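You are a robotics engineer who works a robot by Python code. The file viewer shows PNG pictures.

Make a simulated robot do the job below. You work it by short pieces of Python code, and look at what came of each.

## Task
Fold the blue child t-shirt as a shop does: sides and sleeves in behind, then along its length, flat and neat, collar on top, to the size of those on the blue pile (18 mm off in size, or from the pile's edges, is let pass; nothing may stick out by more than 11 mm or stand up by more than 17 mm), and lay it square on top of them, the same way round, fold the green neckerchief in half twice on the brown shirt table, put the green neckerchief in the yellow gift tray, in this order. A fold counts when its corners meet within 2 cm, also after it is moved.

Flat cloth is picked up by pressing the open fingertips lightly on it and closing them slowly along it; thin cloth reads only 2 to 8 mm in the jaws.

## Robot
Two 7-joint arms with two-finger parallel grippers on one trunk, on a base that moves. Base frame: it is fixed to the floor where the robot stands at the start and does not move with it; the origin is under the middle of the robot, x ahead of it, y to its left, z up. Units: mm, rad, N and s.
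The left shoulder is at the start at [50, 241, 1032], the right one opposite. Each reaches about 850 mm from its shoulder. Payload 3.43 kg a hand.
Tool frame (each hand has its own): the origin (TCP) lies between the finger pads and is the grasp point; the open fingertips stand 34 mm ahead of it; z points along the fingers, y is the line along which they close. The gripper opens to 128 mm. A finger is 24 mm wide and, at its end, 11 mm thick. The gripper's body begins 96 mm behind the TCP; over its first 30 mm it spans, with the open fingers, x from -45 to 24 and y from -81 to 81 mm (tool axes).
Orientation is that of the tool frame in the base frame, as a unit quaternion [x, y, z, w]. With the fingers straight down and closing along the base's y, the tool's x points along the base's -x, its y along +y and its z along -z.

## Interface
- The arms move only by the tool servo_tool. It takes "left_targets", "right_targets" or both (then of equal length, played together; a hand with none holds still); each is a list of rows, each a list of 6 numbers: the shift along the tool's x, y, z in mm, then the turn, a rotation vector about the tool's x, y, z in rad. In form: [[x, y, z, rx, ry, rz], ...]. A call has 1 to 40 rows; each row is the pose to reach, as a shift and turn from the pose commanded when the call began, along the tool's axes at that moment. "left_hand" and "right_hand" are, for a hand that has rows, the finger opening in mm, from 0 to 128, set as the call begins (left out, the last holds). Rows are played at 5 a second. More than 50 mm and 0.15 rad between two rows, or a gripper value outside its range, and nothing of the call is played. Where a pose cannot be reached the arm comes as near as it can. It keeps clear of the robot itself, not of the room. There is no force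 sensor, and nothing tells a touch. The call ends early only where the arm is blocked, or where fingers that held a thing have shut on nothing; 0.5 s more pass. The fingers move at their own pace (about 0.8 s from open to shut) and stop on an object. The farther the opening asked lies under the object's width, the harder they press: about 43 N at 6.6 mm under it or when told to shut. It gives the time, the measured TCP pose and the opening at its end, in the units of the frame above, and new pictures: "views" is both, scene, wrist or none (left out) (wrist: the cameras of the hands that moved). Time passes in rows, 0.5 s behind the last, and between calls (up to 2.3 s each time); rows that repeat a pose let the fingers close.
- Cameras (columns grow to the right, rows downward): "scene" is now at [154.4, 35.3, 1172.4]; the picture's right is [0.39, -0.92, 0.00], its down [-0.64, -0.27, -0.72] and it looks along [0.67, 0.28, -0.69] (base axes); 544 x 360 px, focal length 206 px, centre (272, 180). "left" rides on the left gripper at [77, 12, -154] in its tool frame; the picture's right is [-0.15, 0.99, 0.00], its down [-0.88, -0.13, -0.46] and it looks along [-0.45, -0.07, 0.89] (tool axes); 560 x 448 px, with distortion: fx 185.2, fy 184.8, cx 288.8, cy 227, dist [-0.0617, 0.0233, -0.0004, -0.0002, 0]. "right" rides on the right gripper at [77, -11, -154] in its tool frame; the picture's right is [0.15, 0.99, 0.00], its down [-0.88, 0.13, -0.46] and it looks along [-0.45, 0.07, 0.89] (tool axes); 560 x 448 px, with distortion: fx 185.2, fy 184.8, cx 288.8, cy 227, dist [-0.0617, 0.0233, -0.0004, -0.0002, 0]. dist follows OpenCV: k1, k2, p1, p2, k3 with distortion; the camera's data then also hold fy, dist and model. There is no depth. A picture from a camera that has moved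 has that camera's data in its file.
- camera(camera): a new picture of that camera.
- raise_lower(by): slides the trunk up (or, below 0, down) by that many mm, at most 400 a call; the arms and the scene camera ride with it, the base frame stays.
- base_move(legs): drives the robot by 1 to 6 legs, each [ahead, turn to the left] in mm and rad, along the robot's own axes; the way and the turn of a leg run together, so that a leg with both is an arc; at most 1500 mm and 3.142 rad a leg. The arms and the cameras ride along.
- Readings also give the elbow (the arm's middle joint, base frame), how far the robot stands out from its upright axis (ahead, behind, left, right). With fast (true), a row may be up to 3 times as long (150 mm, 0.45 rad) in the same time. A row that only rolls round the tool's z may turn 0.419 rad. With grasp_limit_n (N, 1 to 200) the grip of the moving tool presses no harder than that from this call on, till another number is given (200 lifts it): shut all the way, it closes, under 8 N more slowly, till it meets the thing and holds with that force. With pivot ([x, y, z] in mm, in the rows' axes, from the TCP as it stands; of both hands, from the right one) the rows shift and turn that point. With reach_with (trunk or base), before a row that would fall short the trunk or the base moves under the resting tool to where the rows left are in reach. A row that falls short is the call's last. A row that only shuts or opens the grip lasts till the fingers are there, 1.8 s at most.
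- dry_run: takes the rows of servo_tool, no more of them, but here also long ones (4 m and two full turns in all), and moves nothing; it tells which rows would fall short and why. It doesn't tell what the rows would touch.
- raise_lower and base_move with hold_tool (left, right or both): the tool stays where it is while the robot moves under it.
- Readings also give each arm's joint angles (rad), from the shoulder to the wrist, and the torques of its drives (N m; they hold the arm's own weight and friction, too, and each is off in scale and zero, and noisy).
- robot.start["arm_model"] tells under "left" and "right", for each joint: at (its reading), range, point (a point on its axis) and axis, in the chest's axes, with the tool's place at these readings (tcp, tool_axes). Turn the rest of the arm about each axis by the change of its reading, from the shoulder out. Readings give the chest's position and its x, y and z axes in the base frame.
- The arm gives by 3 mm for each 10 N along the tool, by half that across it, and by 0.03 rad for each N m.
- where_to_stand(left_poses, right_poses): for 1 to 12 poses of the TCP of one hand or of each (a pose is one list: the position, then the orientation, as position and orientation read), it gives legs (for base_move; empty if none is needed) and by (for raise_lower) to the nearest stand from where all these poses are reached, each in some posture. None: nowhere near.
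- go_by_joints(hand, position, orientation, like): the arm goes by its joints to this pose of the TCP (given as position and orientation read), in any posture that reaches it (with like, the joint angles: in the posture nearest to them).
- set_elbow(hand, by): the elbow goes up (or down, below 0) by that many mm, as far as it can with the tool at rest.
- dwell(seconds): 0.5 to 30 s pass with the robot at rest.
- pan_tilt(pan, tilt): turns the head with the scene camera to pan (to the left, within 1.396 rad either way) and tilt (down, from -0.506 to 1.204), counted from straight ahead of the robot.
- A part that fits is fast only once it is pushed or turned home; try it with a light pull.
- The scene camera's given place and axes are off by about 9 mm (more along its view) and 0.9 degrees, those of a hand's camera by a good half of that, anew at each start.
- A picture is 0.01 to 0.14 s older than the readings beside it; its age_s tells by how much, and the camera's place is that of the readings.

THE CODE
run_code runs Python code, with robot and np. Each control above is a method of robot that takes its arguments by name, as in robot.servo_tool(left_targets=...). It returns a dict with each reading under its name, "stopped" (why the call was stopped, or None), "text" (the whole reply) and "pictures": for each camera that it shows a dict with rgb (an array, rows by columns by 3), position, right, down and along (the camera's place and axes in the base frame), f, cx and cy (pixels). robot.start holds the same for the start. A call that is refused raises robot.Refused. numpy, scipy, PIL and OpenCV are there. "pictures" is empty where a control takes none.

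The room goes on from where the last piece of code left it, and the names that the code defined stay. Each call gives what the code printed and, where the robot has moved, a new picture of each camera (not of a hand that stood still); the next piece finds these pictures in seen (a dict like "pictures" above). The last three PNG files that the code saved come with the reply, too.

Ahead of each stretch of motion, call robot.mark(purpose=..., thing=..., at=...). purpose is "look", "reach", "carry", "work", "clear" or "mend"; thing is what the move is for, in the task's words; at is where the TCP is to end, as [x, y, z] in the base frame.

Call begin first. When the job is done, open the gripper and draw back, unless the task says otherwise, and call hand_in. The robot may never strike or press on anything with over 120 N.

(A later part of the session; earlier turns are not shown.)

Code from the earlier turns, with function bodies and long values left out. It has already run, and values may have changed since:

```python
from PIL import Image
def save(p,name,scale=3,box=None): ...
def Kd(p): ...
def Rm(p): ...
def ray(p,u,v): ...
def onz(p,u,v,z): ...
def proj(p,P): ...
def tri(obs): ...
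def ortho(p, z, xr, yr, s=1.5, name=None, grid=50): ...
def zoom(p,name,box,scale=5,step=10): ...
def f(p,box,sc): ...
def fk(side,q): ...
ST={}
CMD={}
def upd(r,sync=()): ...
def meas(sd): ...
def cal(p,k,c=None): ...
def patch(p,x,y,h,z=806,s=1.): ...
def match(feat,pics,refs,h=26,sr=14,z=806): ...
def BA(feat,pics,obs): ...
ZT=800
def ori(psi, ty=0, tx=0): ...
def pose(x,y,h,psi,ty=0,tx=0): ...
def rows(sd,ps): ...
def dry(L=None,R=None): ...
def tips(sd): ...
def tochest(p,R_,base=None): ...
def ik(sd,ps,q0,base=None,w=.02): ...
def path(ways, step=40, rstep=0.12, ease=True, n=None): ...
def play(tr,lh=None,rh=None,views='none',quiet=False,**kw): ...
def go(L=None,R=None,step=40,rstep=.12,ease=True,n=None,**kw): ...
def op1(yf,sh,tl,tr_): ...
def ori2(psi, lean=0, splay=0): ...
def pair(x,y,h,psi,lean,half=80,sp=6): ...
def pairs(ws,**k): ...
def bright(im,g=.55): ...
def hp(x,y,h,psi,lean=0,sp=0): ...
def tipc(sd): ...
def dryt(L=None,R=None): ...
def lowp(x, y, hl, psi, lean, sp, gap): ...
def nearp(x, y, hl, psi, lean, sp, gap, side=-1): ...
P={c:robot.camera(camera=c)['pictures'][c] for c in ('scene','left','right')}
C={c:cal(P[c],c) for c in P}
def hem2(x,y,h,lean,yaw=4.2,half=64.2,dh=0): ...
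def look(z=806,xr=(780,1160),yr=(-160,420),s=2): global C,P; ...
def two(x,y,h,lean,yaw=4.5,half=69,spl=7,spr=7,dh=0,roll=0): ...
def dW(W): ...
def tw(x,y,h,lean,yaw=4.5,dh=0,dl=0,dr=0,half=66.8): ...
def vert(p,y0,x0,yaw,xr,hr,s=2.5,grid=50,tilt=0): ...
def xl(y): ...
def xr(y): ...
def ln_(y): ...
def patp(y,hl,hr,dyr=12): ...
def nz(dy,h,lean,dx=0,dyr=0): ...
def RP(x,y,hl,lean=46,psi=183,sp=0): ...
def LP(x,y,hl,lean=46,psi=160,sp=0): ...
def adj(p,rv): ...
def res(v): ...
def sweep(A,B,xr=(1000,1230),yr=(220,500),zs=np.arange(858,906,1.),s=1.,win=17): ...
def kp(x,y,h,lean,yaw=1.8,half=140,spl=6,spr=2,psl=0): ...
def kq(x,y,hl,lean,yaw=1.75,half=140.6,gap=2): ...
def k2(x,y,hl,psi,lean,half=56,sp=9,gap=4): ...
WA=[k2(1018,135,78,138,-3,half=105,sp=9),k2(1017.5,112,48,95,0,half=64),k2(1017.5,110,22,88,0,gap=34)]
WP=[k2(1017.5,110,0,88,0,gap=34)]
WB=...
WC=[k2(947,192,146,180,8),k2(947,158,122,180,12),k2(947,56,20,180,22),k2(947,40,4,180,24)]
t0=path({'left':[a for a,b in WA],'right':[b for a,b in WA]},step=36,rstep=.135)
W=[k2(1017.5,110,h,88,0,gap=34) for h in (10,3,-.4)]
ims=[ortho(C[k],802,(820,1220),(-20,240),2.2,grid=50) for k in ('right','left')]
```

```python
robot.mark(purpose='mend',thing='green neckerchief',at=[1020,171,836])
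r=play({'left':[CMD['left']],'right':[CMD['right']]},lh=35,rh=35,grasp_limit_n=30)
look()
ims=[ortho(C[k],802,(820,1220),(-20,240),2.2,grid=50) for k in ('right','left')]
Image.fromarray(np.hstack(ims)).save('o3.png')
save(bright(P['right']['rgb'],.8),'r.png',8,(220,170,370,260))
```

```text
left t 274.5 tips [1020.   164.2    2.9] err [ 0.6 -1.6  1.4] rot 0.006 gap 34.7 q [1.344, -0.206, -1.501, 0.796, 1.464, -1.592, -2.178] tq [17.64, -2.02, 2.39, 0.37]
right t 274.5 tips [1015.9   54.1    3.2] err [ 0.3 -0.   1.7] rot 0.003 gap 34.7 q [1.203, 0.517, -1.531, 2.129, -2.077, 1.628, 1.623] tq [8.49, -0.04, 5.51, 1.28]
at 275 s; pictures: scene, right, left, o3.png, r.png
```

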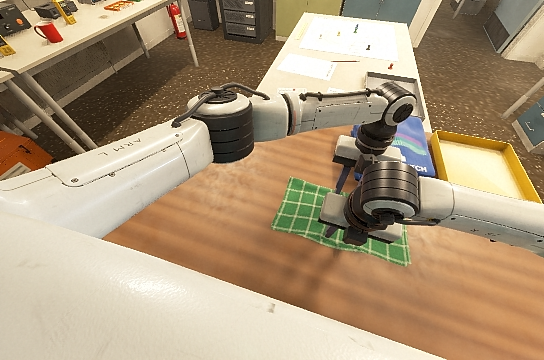

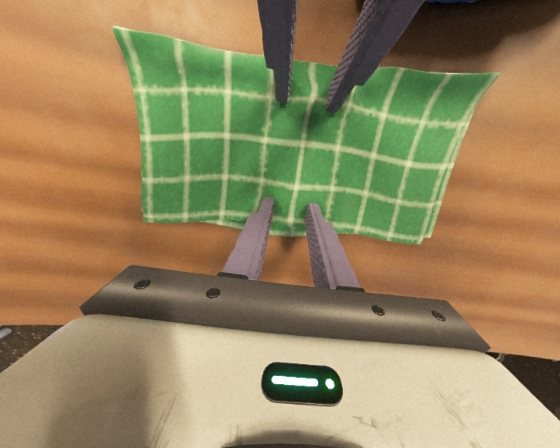

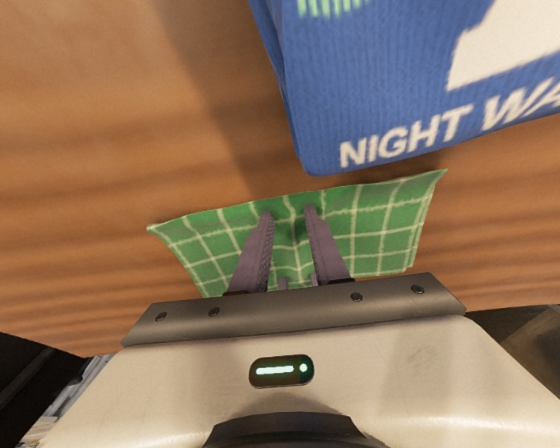

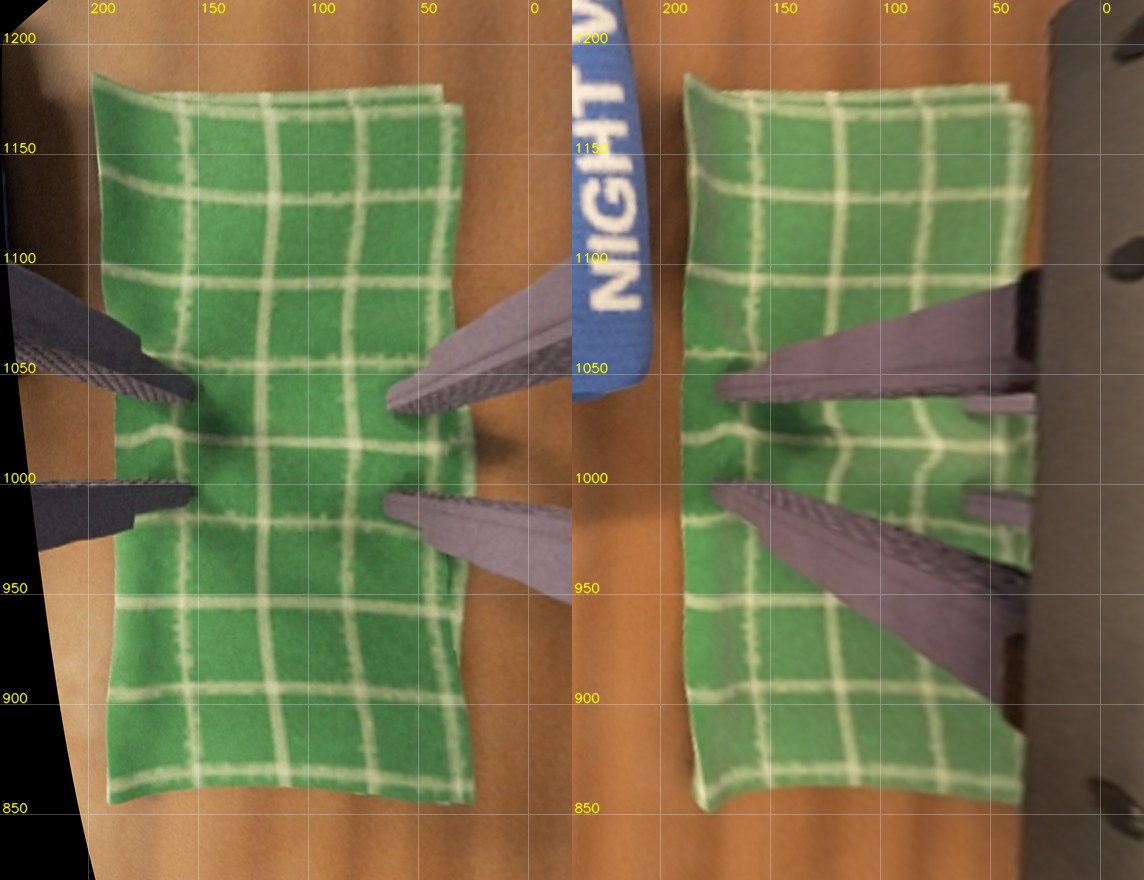

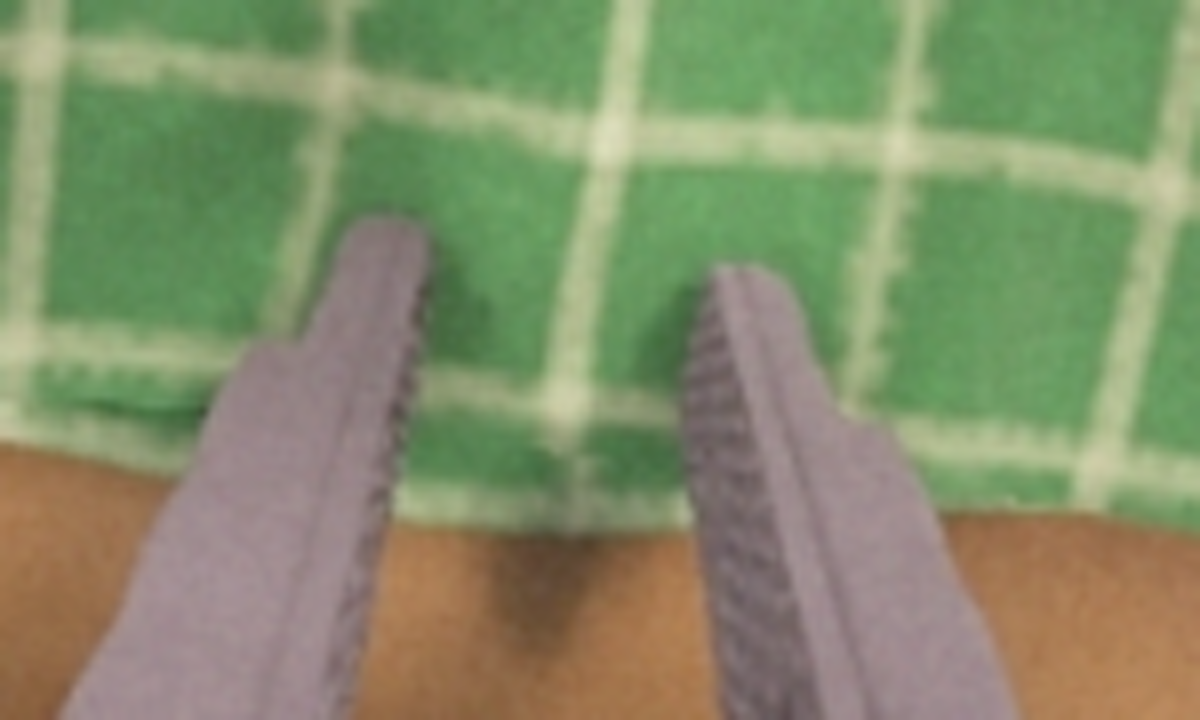

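```python
def k3(hl,s=1.,hn=None):
    hn=hl if hn is None else hn
    return lowp(1019.5+1.5*s,166+9.5*s,hl,88,0,-9+3*s,35),lowp(1015.5+.5*s,54-19*s,hn,88,0,9-3.5*s,35)
W=[k3(5,0),k3(8,.35),k3(8,.8),k3(5,1),k3(1,1,.5),k3(-.5,1,-1.2)]
print(dW(W))
r=play({'left':[a for a,b in W],'right':[b for a,b in W]})
look()
ims=[ortho(C[k],802,(940,1100),(0,220),4,grid=20) for k in ('right','left')]
Image.fromarray(np.hstack(ims)).save('o3.png')
save(bright(P['right']['rgb'],.8),'r.png',8,(220,170,370,260))
save(bright(P['left']['rgb'],.8),'l.png',8,(220,170,370,260))
```

```text
every row is in reach
left t 276.0 tips [1021.7  173.4    2.2] err [ 0.8 -2.   1.4] rot 0.007 gap 35.1 q [1.36, -0.195, -1.539, 0.833, 1.459, -1.546, -2.15] tq [17.46, -1.68, 2.63, 0.47]
right t 276.0 tips [1016.8   34.8    1.9] err [ 0.8 -0.3  1.9] rot 0.004 gap 35.1 q [1.187, 0.524, -1.517, 2.143, -2.023, 1.635, 1.627] tq [7.83, -0.2, 5.56, 1.49]
at 276 s; pictures: scene, right, left, o3.png, r.png, l.png
```

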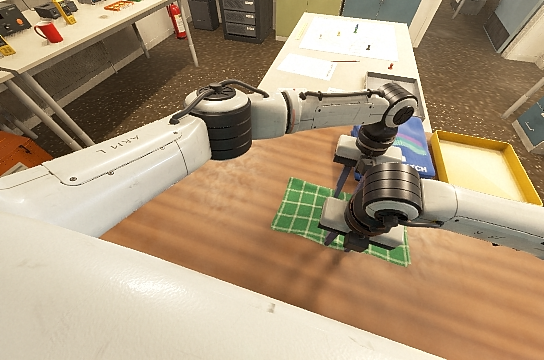

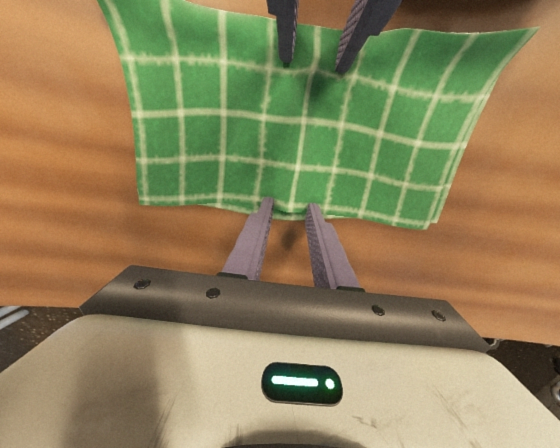

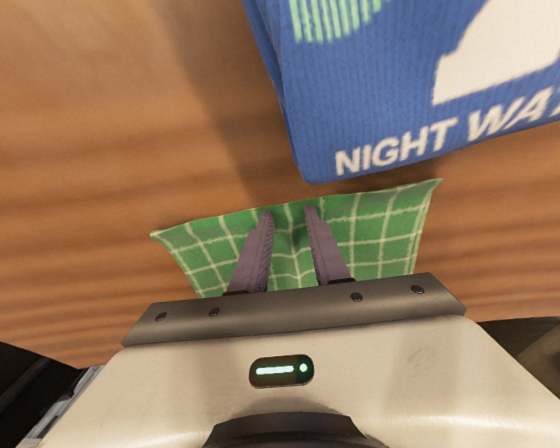

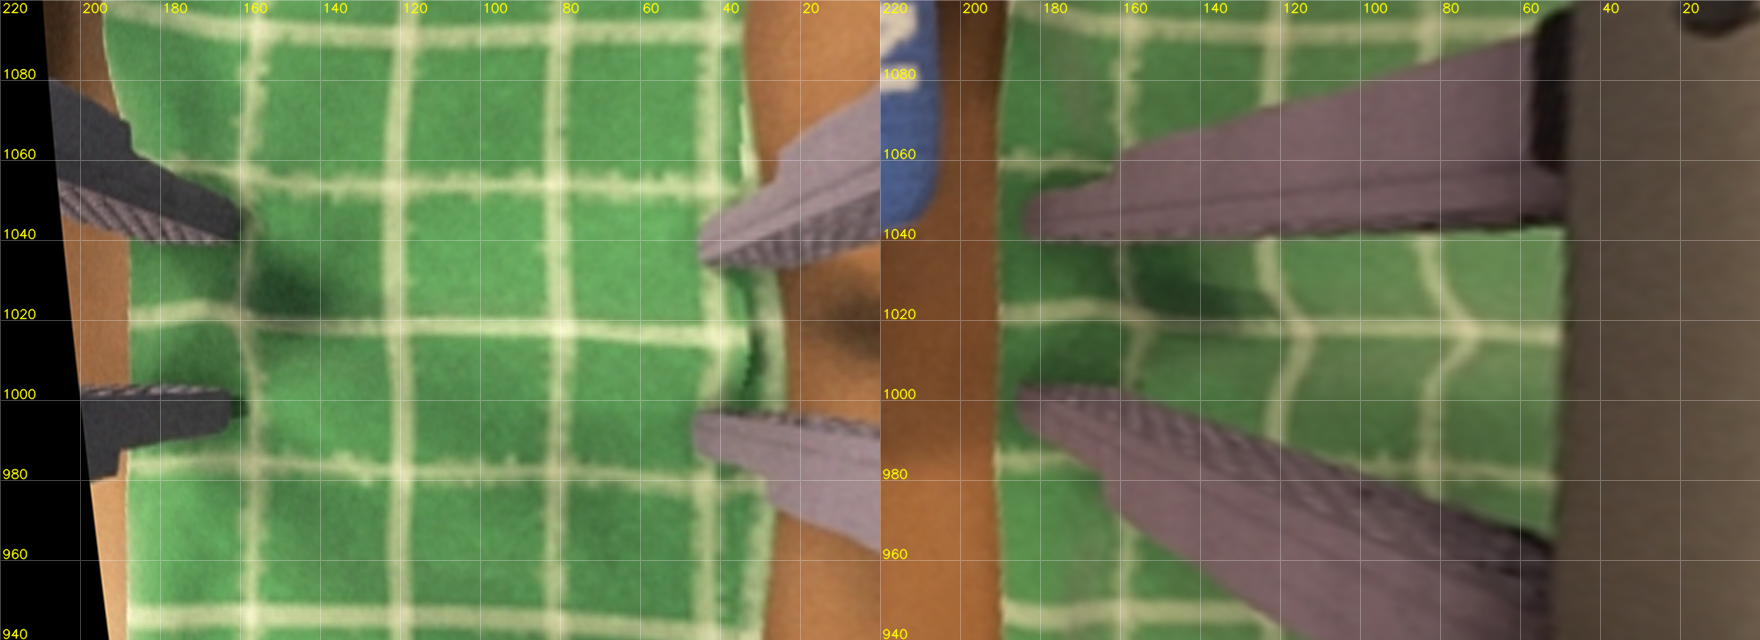

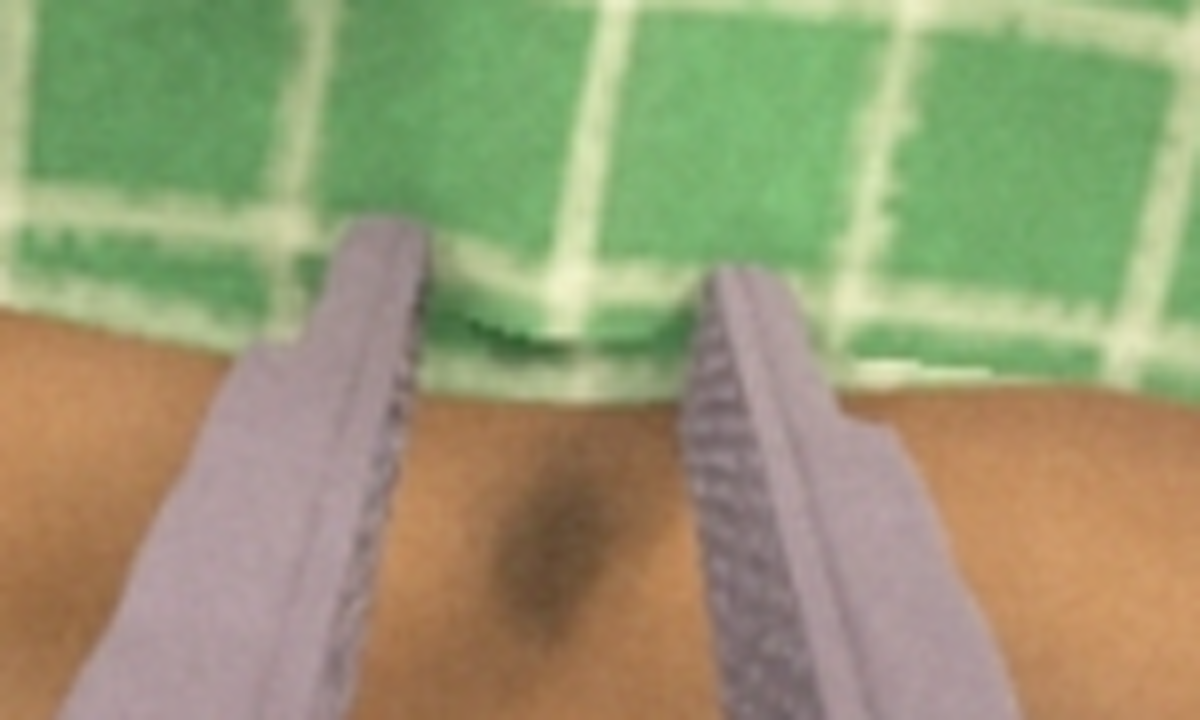

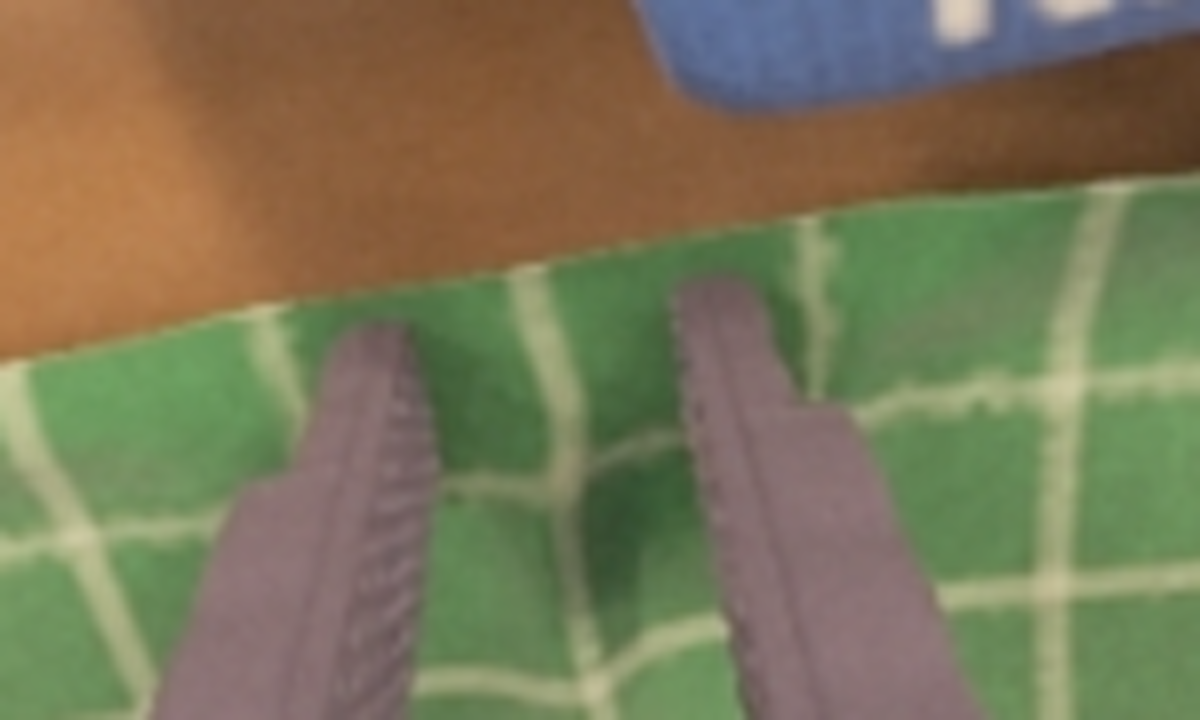

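```python
r=play({'left':[CMD['left']],'right':[CMD['right']]},lh=0,rh=0,grasp_limit_n=7.5)
look()
ims=[ortho(C[k],802,(820,1220),(-20,240),2.2,grid=50) for k in ('right','left')]
Image.fromarray(np.hstack(ims)).save('o3.png')
save(bright(P['right']['rgb'],.8),'r.png',8,(220,170,370,260))
save(bright(P['left']['rgb'],.8),'l.png',8,(220,170,370,260))
```

```text
left t 278.6 tips [1021.3  173.3    2.2] err [ 0.2 -2.1  1.4] rot 0.006 gap 5.9 q [1.358, -0.187, -1.534, 0.845, 1.459, -1.543, -2.145] tq [18.22, -1.71, 2.52, 0.14]
right t 278.6 tips [1016.4   35.5    1.8] err [0.5 0.7 1.9] rot 0.005 gap 2.3 q [1.187, 0.524, -1.511, 2.136, -2.016, 1.634, 1.618] tq [8.02, 0.42, 5.34, 1.58]
at 279 s; pictures: scene, right, left, o3.png, r.png, l.png
```

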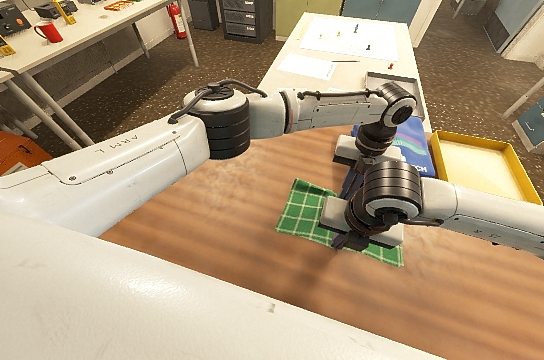

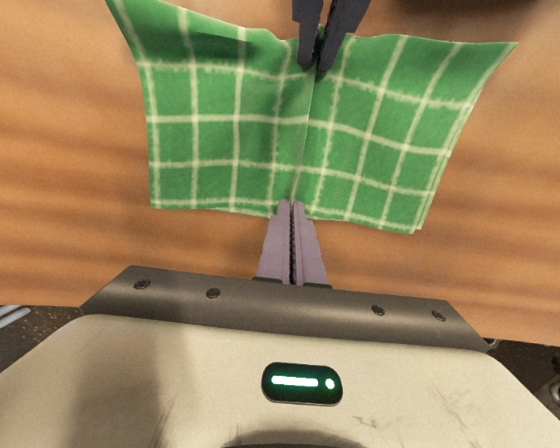

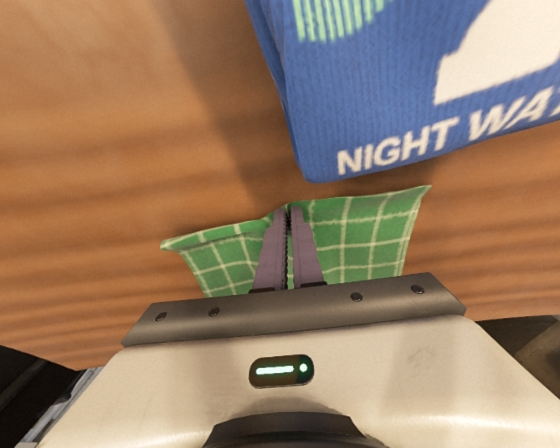

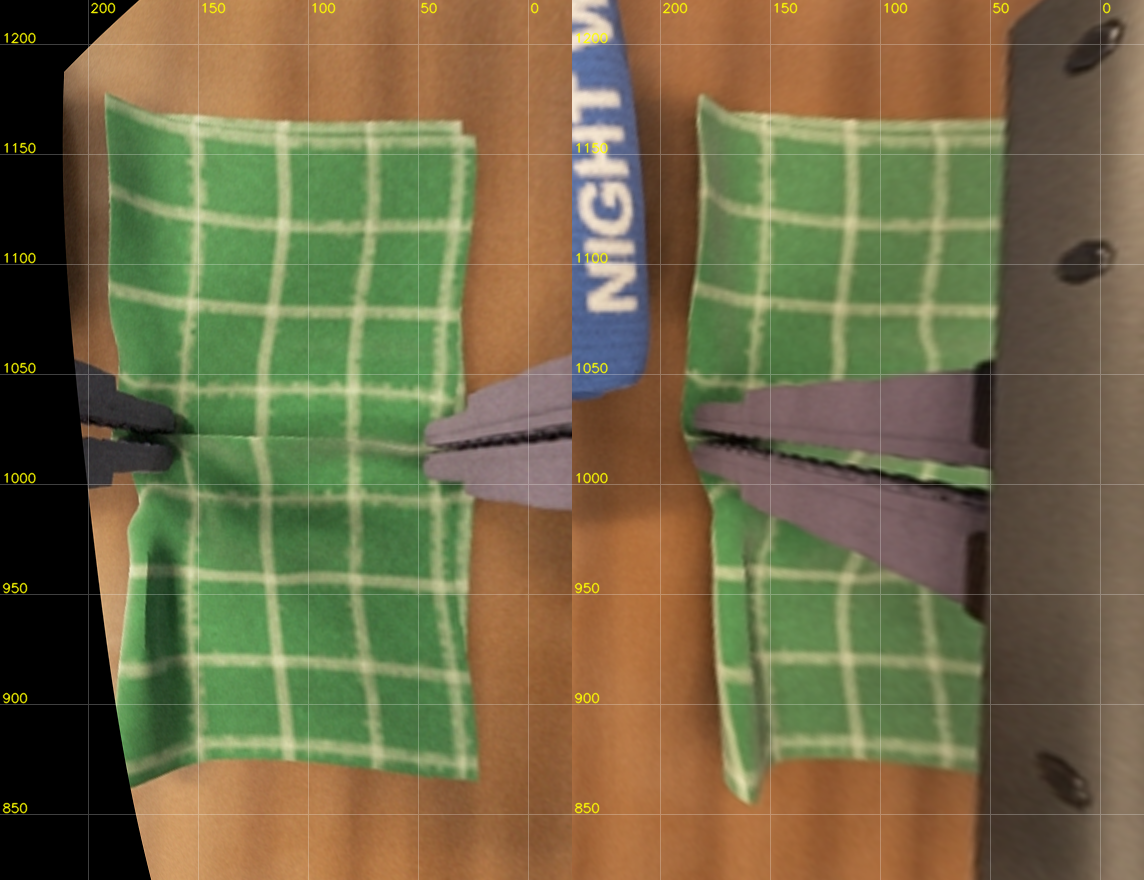

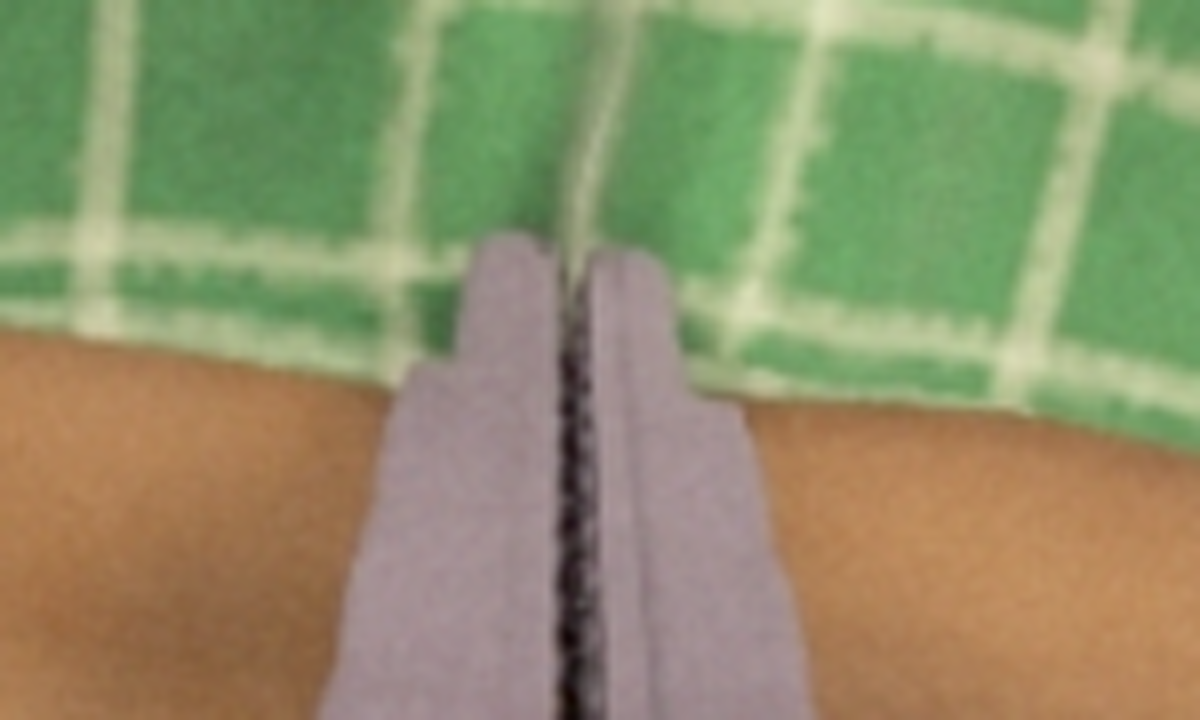

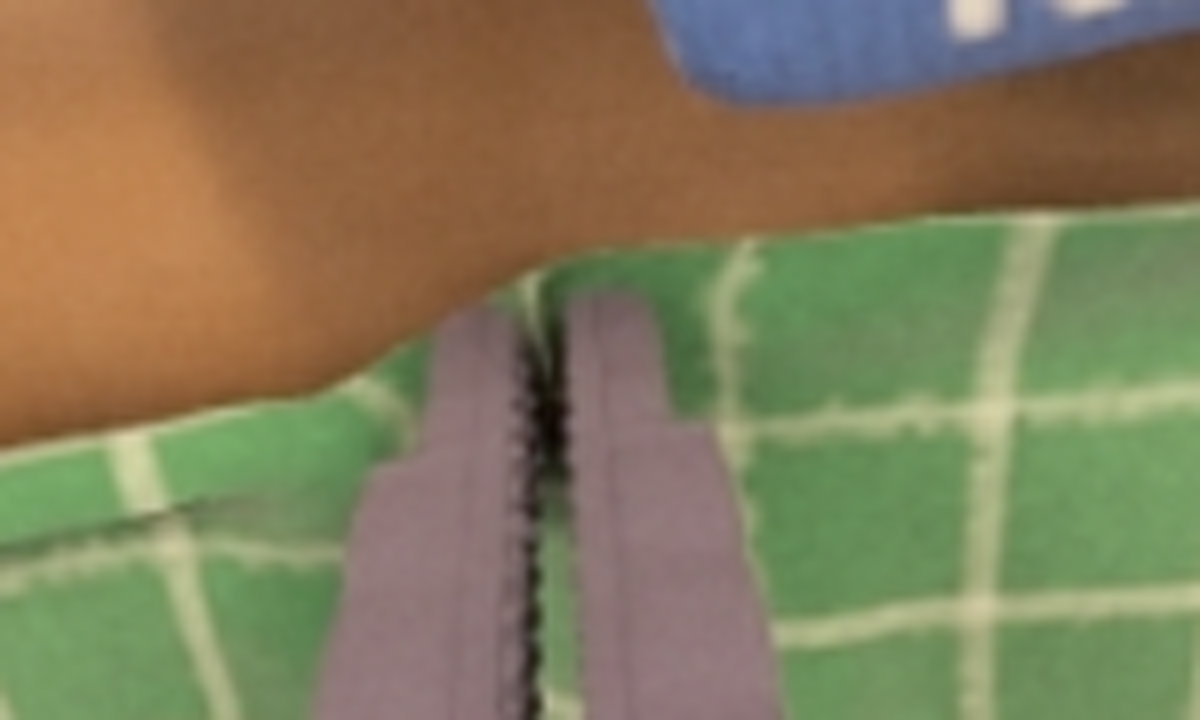

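```python
print(tips('left'), tips('right'))
print({k:ST[k] for k in ST if 'elbow' in k or 'open' in k})
```

```text
[1021.3288  173.35      2.1965] [1016.405    35.5236    1.8438]
{'left_elbow': [774.0, 35.0, 1099.0], 'right_elbow': [1317.0, -2.0, 1059.0]}
at 279 s; pictures: none, as the robot has not moved
```

```python
K=lambda x,y,hl,psi,lean:k2(x,y,hl,psi,lean,half=70.3,sp=6)
WB=[(1018,106,40,88,0),(1010,110,135,90,0),(997,120,170,106,0),(980,138,178,124,0),(962,160,178,143,1),(945,186,176,162,2),(932,210,168,180,4)]
WC=[(930,192,146,180,8),(930,158,122,180,12),(930,56,20,180,22),(930,40,4,180,24)]
print(dW([K(*w) for w in WB+WC]))
look()
ortho(C['scene'],802,(780,1300),(-80,520),1.6,'a.png')
save(P['left'],'b.png',2);save(P['right'],'c.png',2)
```

```text
every row is in reach
at 279 s; pictures: scene, a.png, b.png, c.png
```

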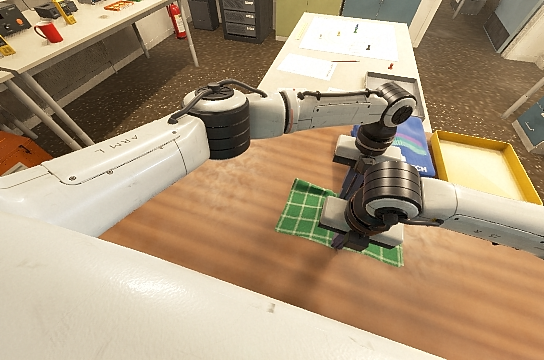

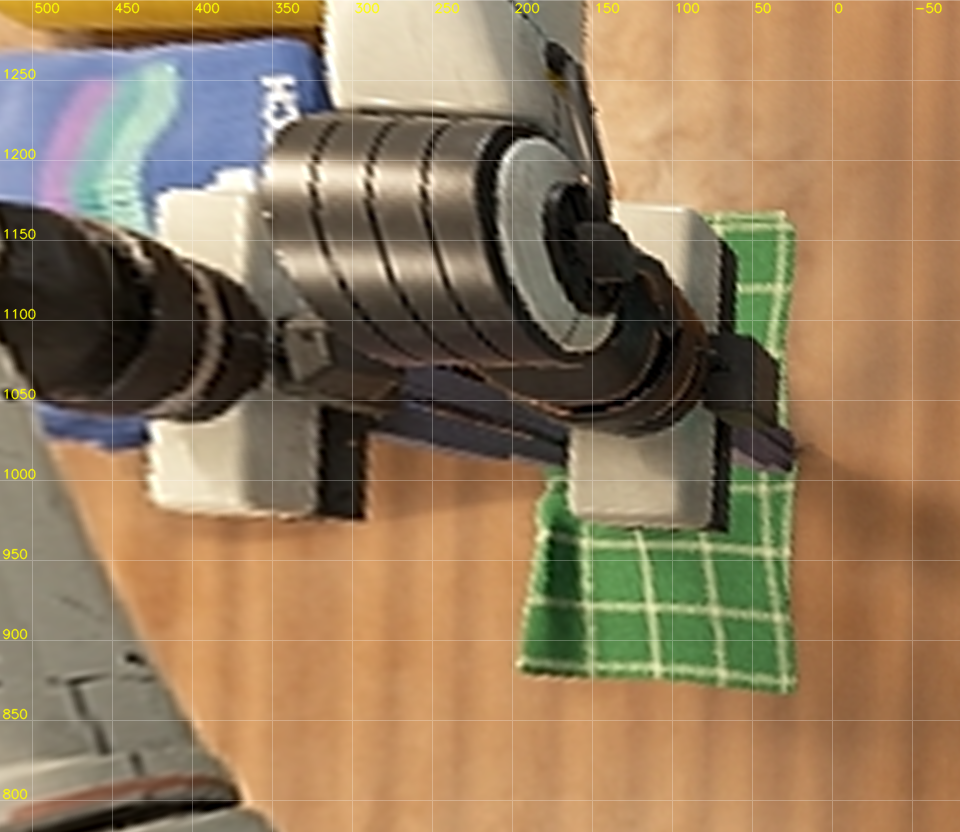

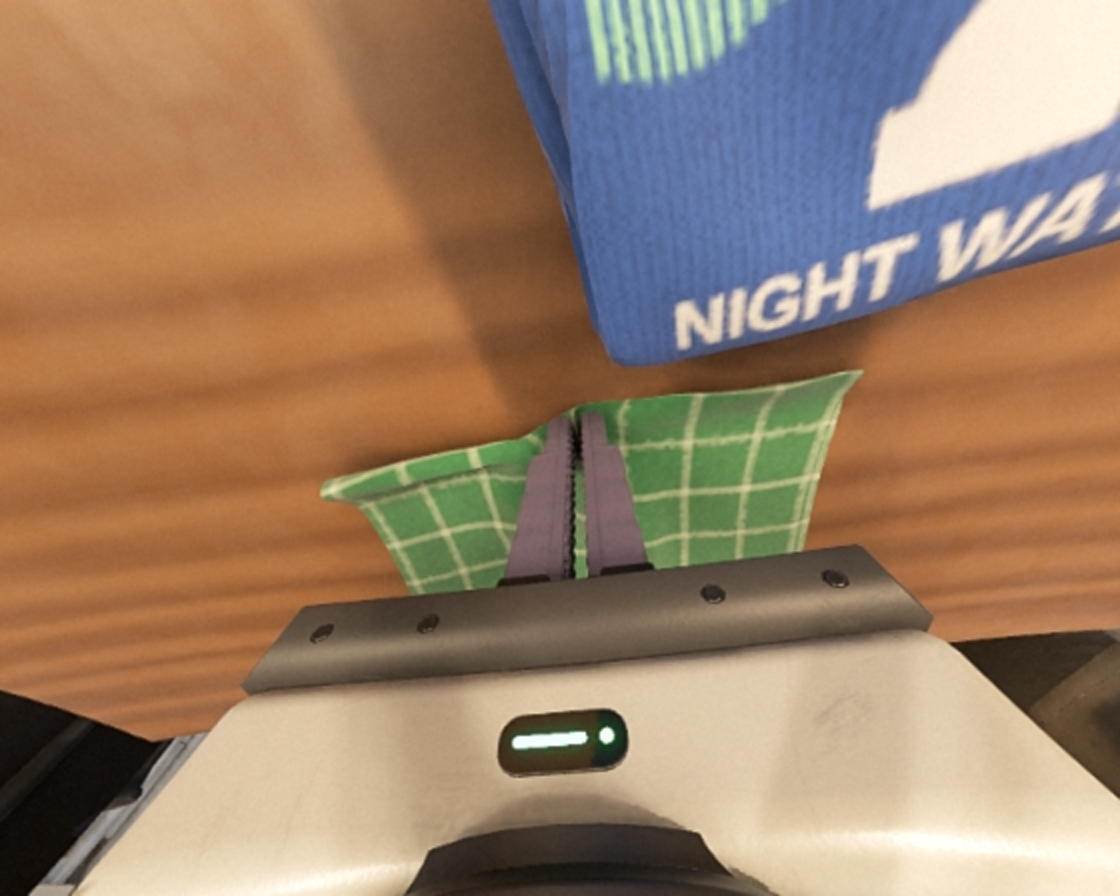

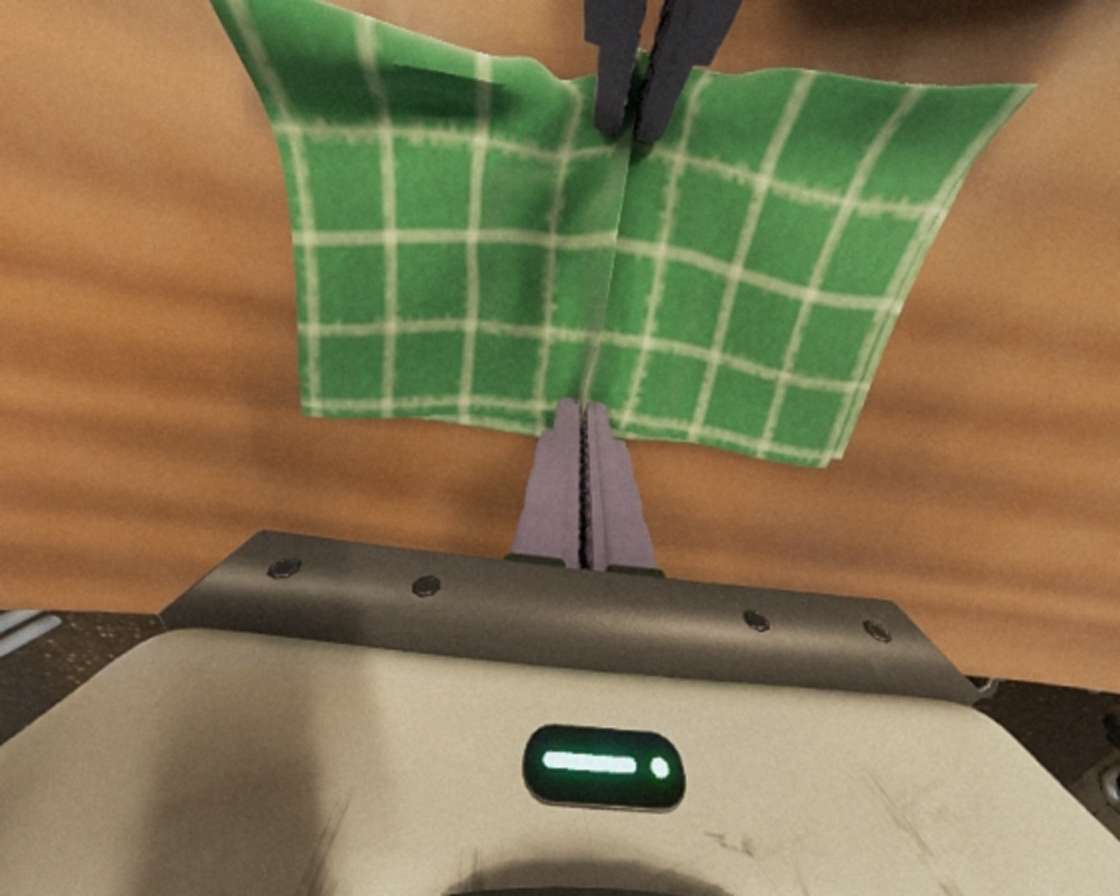

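```python
robot.mark(purpose='work',thing='green neckerchief',at=[1000,40,ZT+38])
a=K(1017,105,50,88,0)
r=go([a[0]],[a[1]],step=18,lh=0,rh=0,grasp_limit_n=20)
look()
save(P['scene'],'a.png',3,(230,110,470,310))
save(P['left'],'b.png',3,(100,130,480,340));save(P['right'],'c.png',3,(80,0,540,320))
```

```text
left t 280.1 tips [1020.   173.5   50.8] err [ 0.7 -1.5 -0.5] rot 0.009 gap 2.0 q [1.433, -0.175, -1.478, 0.887, 1.487, -1.635, -2.117] tq [21.36, -1.23, 3.31, 0.41]
right t 280.1 tips [1015.6   35.1   51.6] err [1.  0.3 0.3] rot 0.002 gap 2.3 q [1.285, 0.51, -1.442, 2.185, -1.887, 1.714, 1.663] tq [9.42, -0.37, 7.11, 1.21]
at 280 s; pictures: scene, right, left, a.png, b.png, c.png
```

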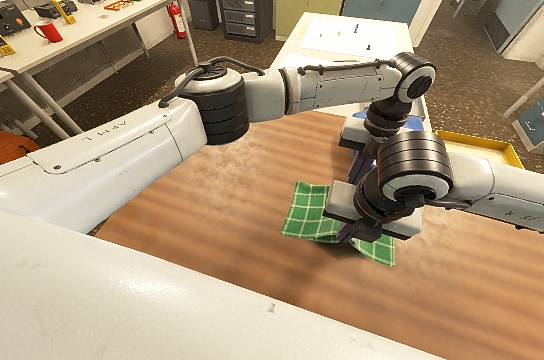

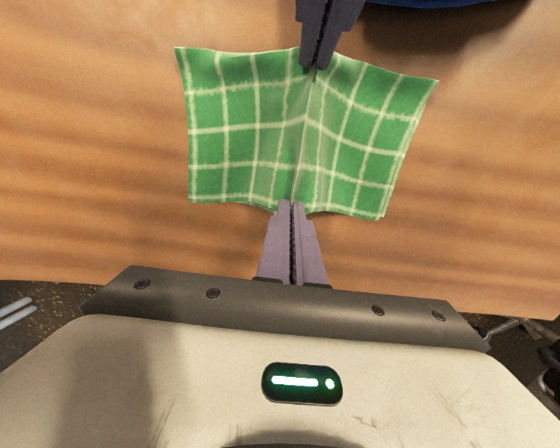

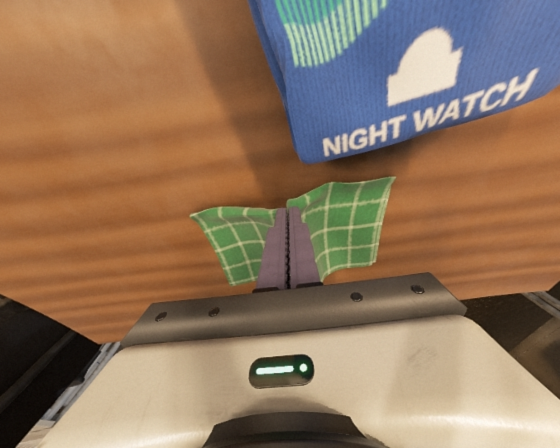

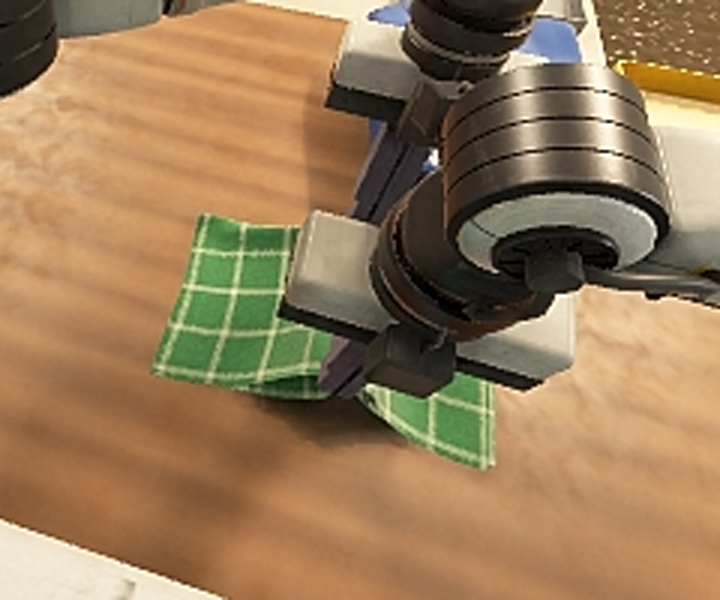

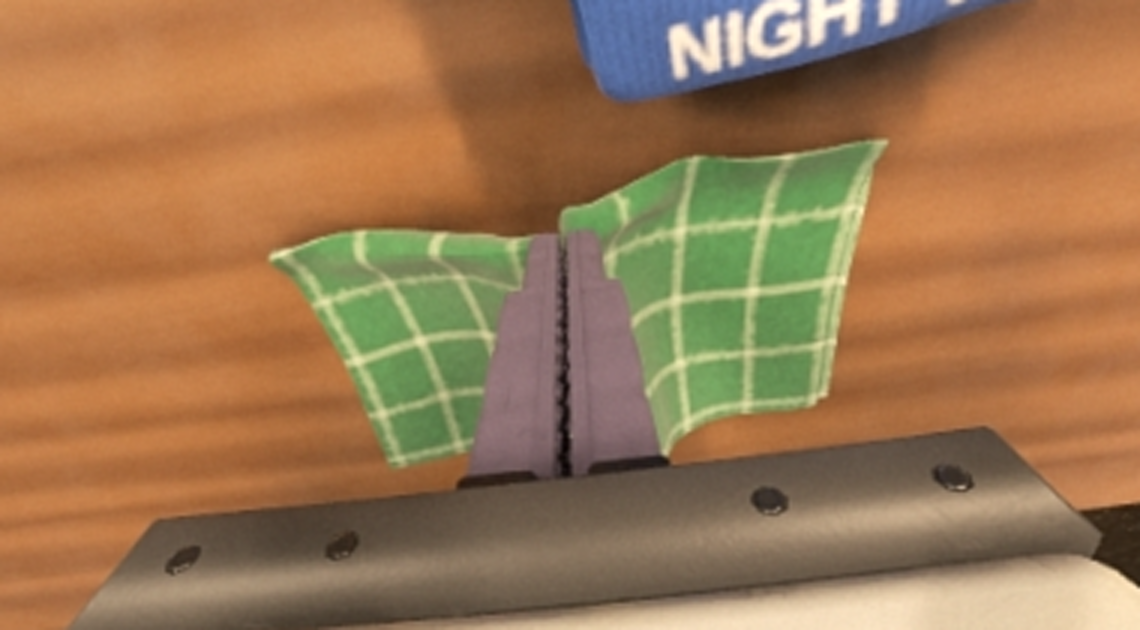

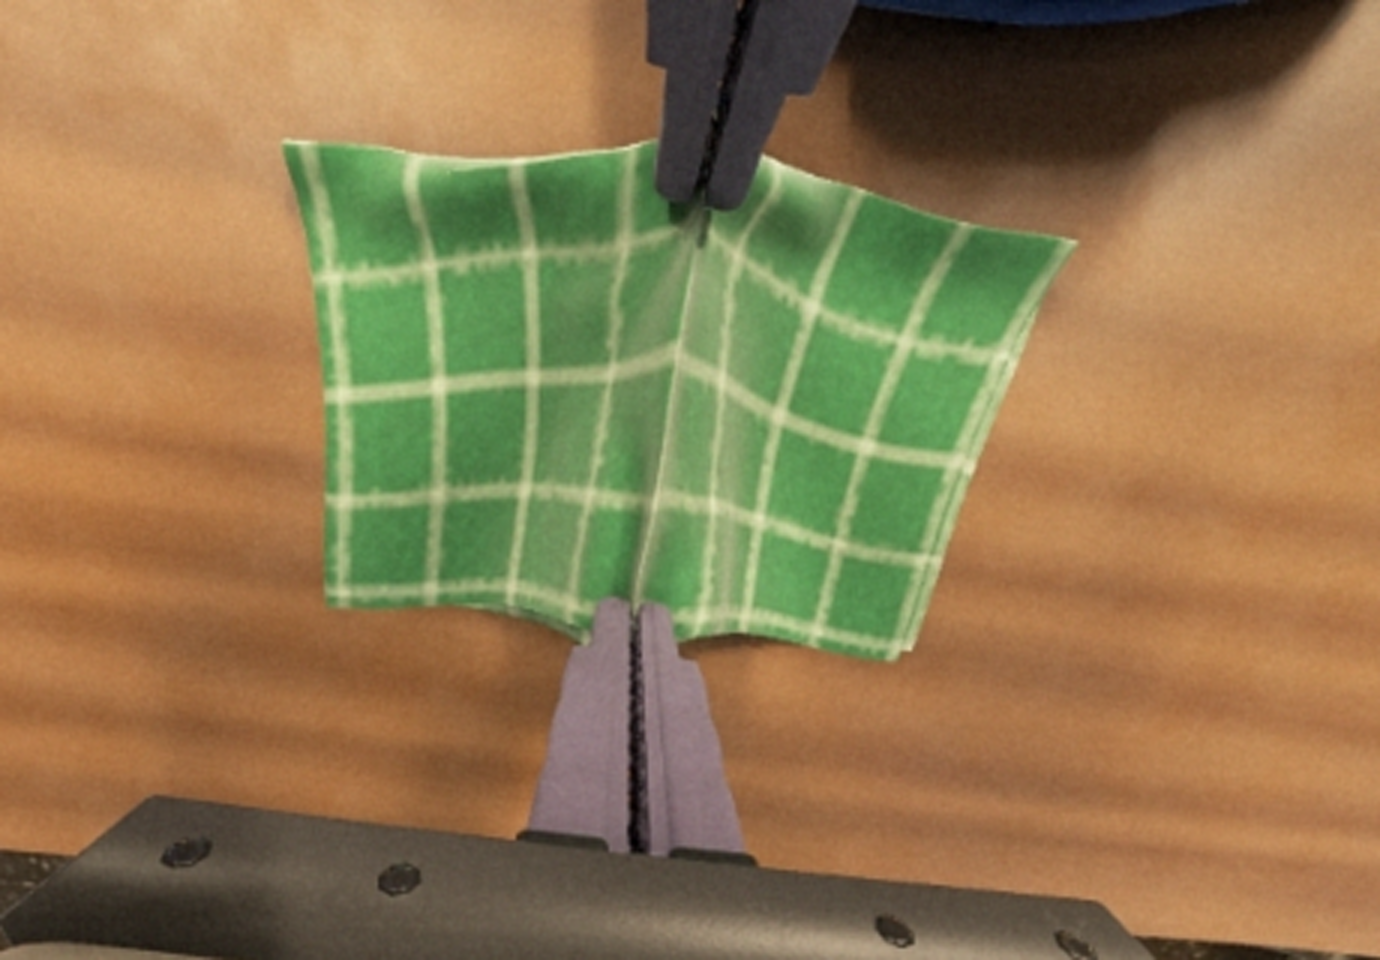

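```python
WB=[(1014,106,135,88,0),(1004,112,174,96,0),(992,123,182,110,0),(978,139,182,126,0),(962,160,182,144,1),(945,186,180,162,2),(932,208,176,180,4)]
Wp=[K(*w) for w in WB]
print(dW(Wp))
robot.mark(purpose='work',thing='green neckerchief',at=[1002,208,ZT+210])
r=go([a for a,b in Wp],[b for a,b in Wp],step=24,rstep=.09)
print(ST['left_elbow'],ST['right_elbow'])
look()
save(P['scene'],'a.png',3,(200,60,470,290))
save(P['left'],'b.png',2);save(P['right'],'c.png',2)
```

```text
every row is in reach
left t 285.2 tips [862.2 207.  177.5] err [ 0.6 -0.9 -0.7] rot 0.003 gap 2.0 q [1.602, 0.421, -1.353, 1.485, 1.571, -1.681, -0.508] tq [20.08, -0.37, 4.39, -0.65]
right t 285.2 tips [1002.6  208.1  177.4] err [ 0.1  0.2 -0.7] rot 0.005 gap 2.3 q [1.611, 0.384, -1.363, 1.457, -1.571, 1.677, -0.499] tq [13.51, 0.92, 8.09, 0.14]
[588.0, 31.0, 1176.0] [1277.0, 34.0, 1178.0]
at 286 s; pictures: scene, right, left, a.png, b.png, c.png
```

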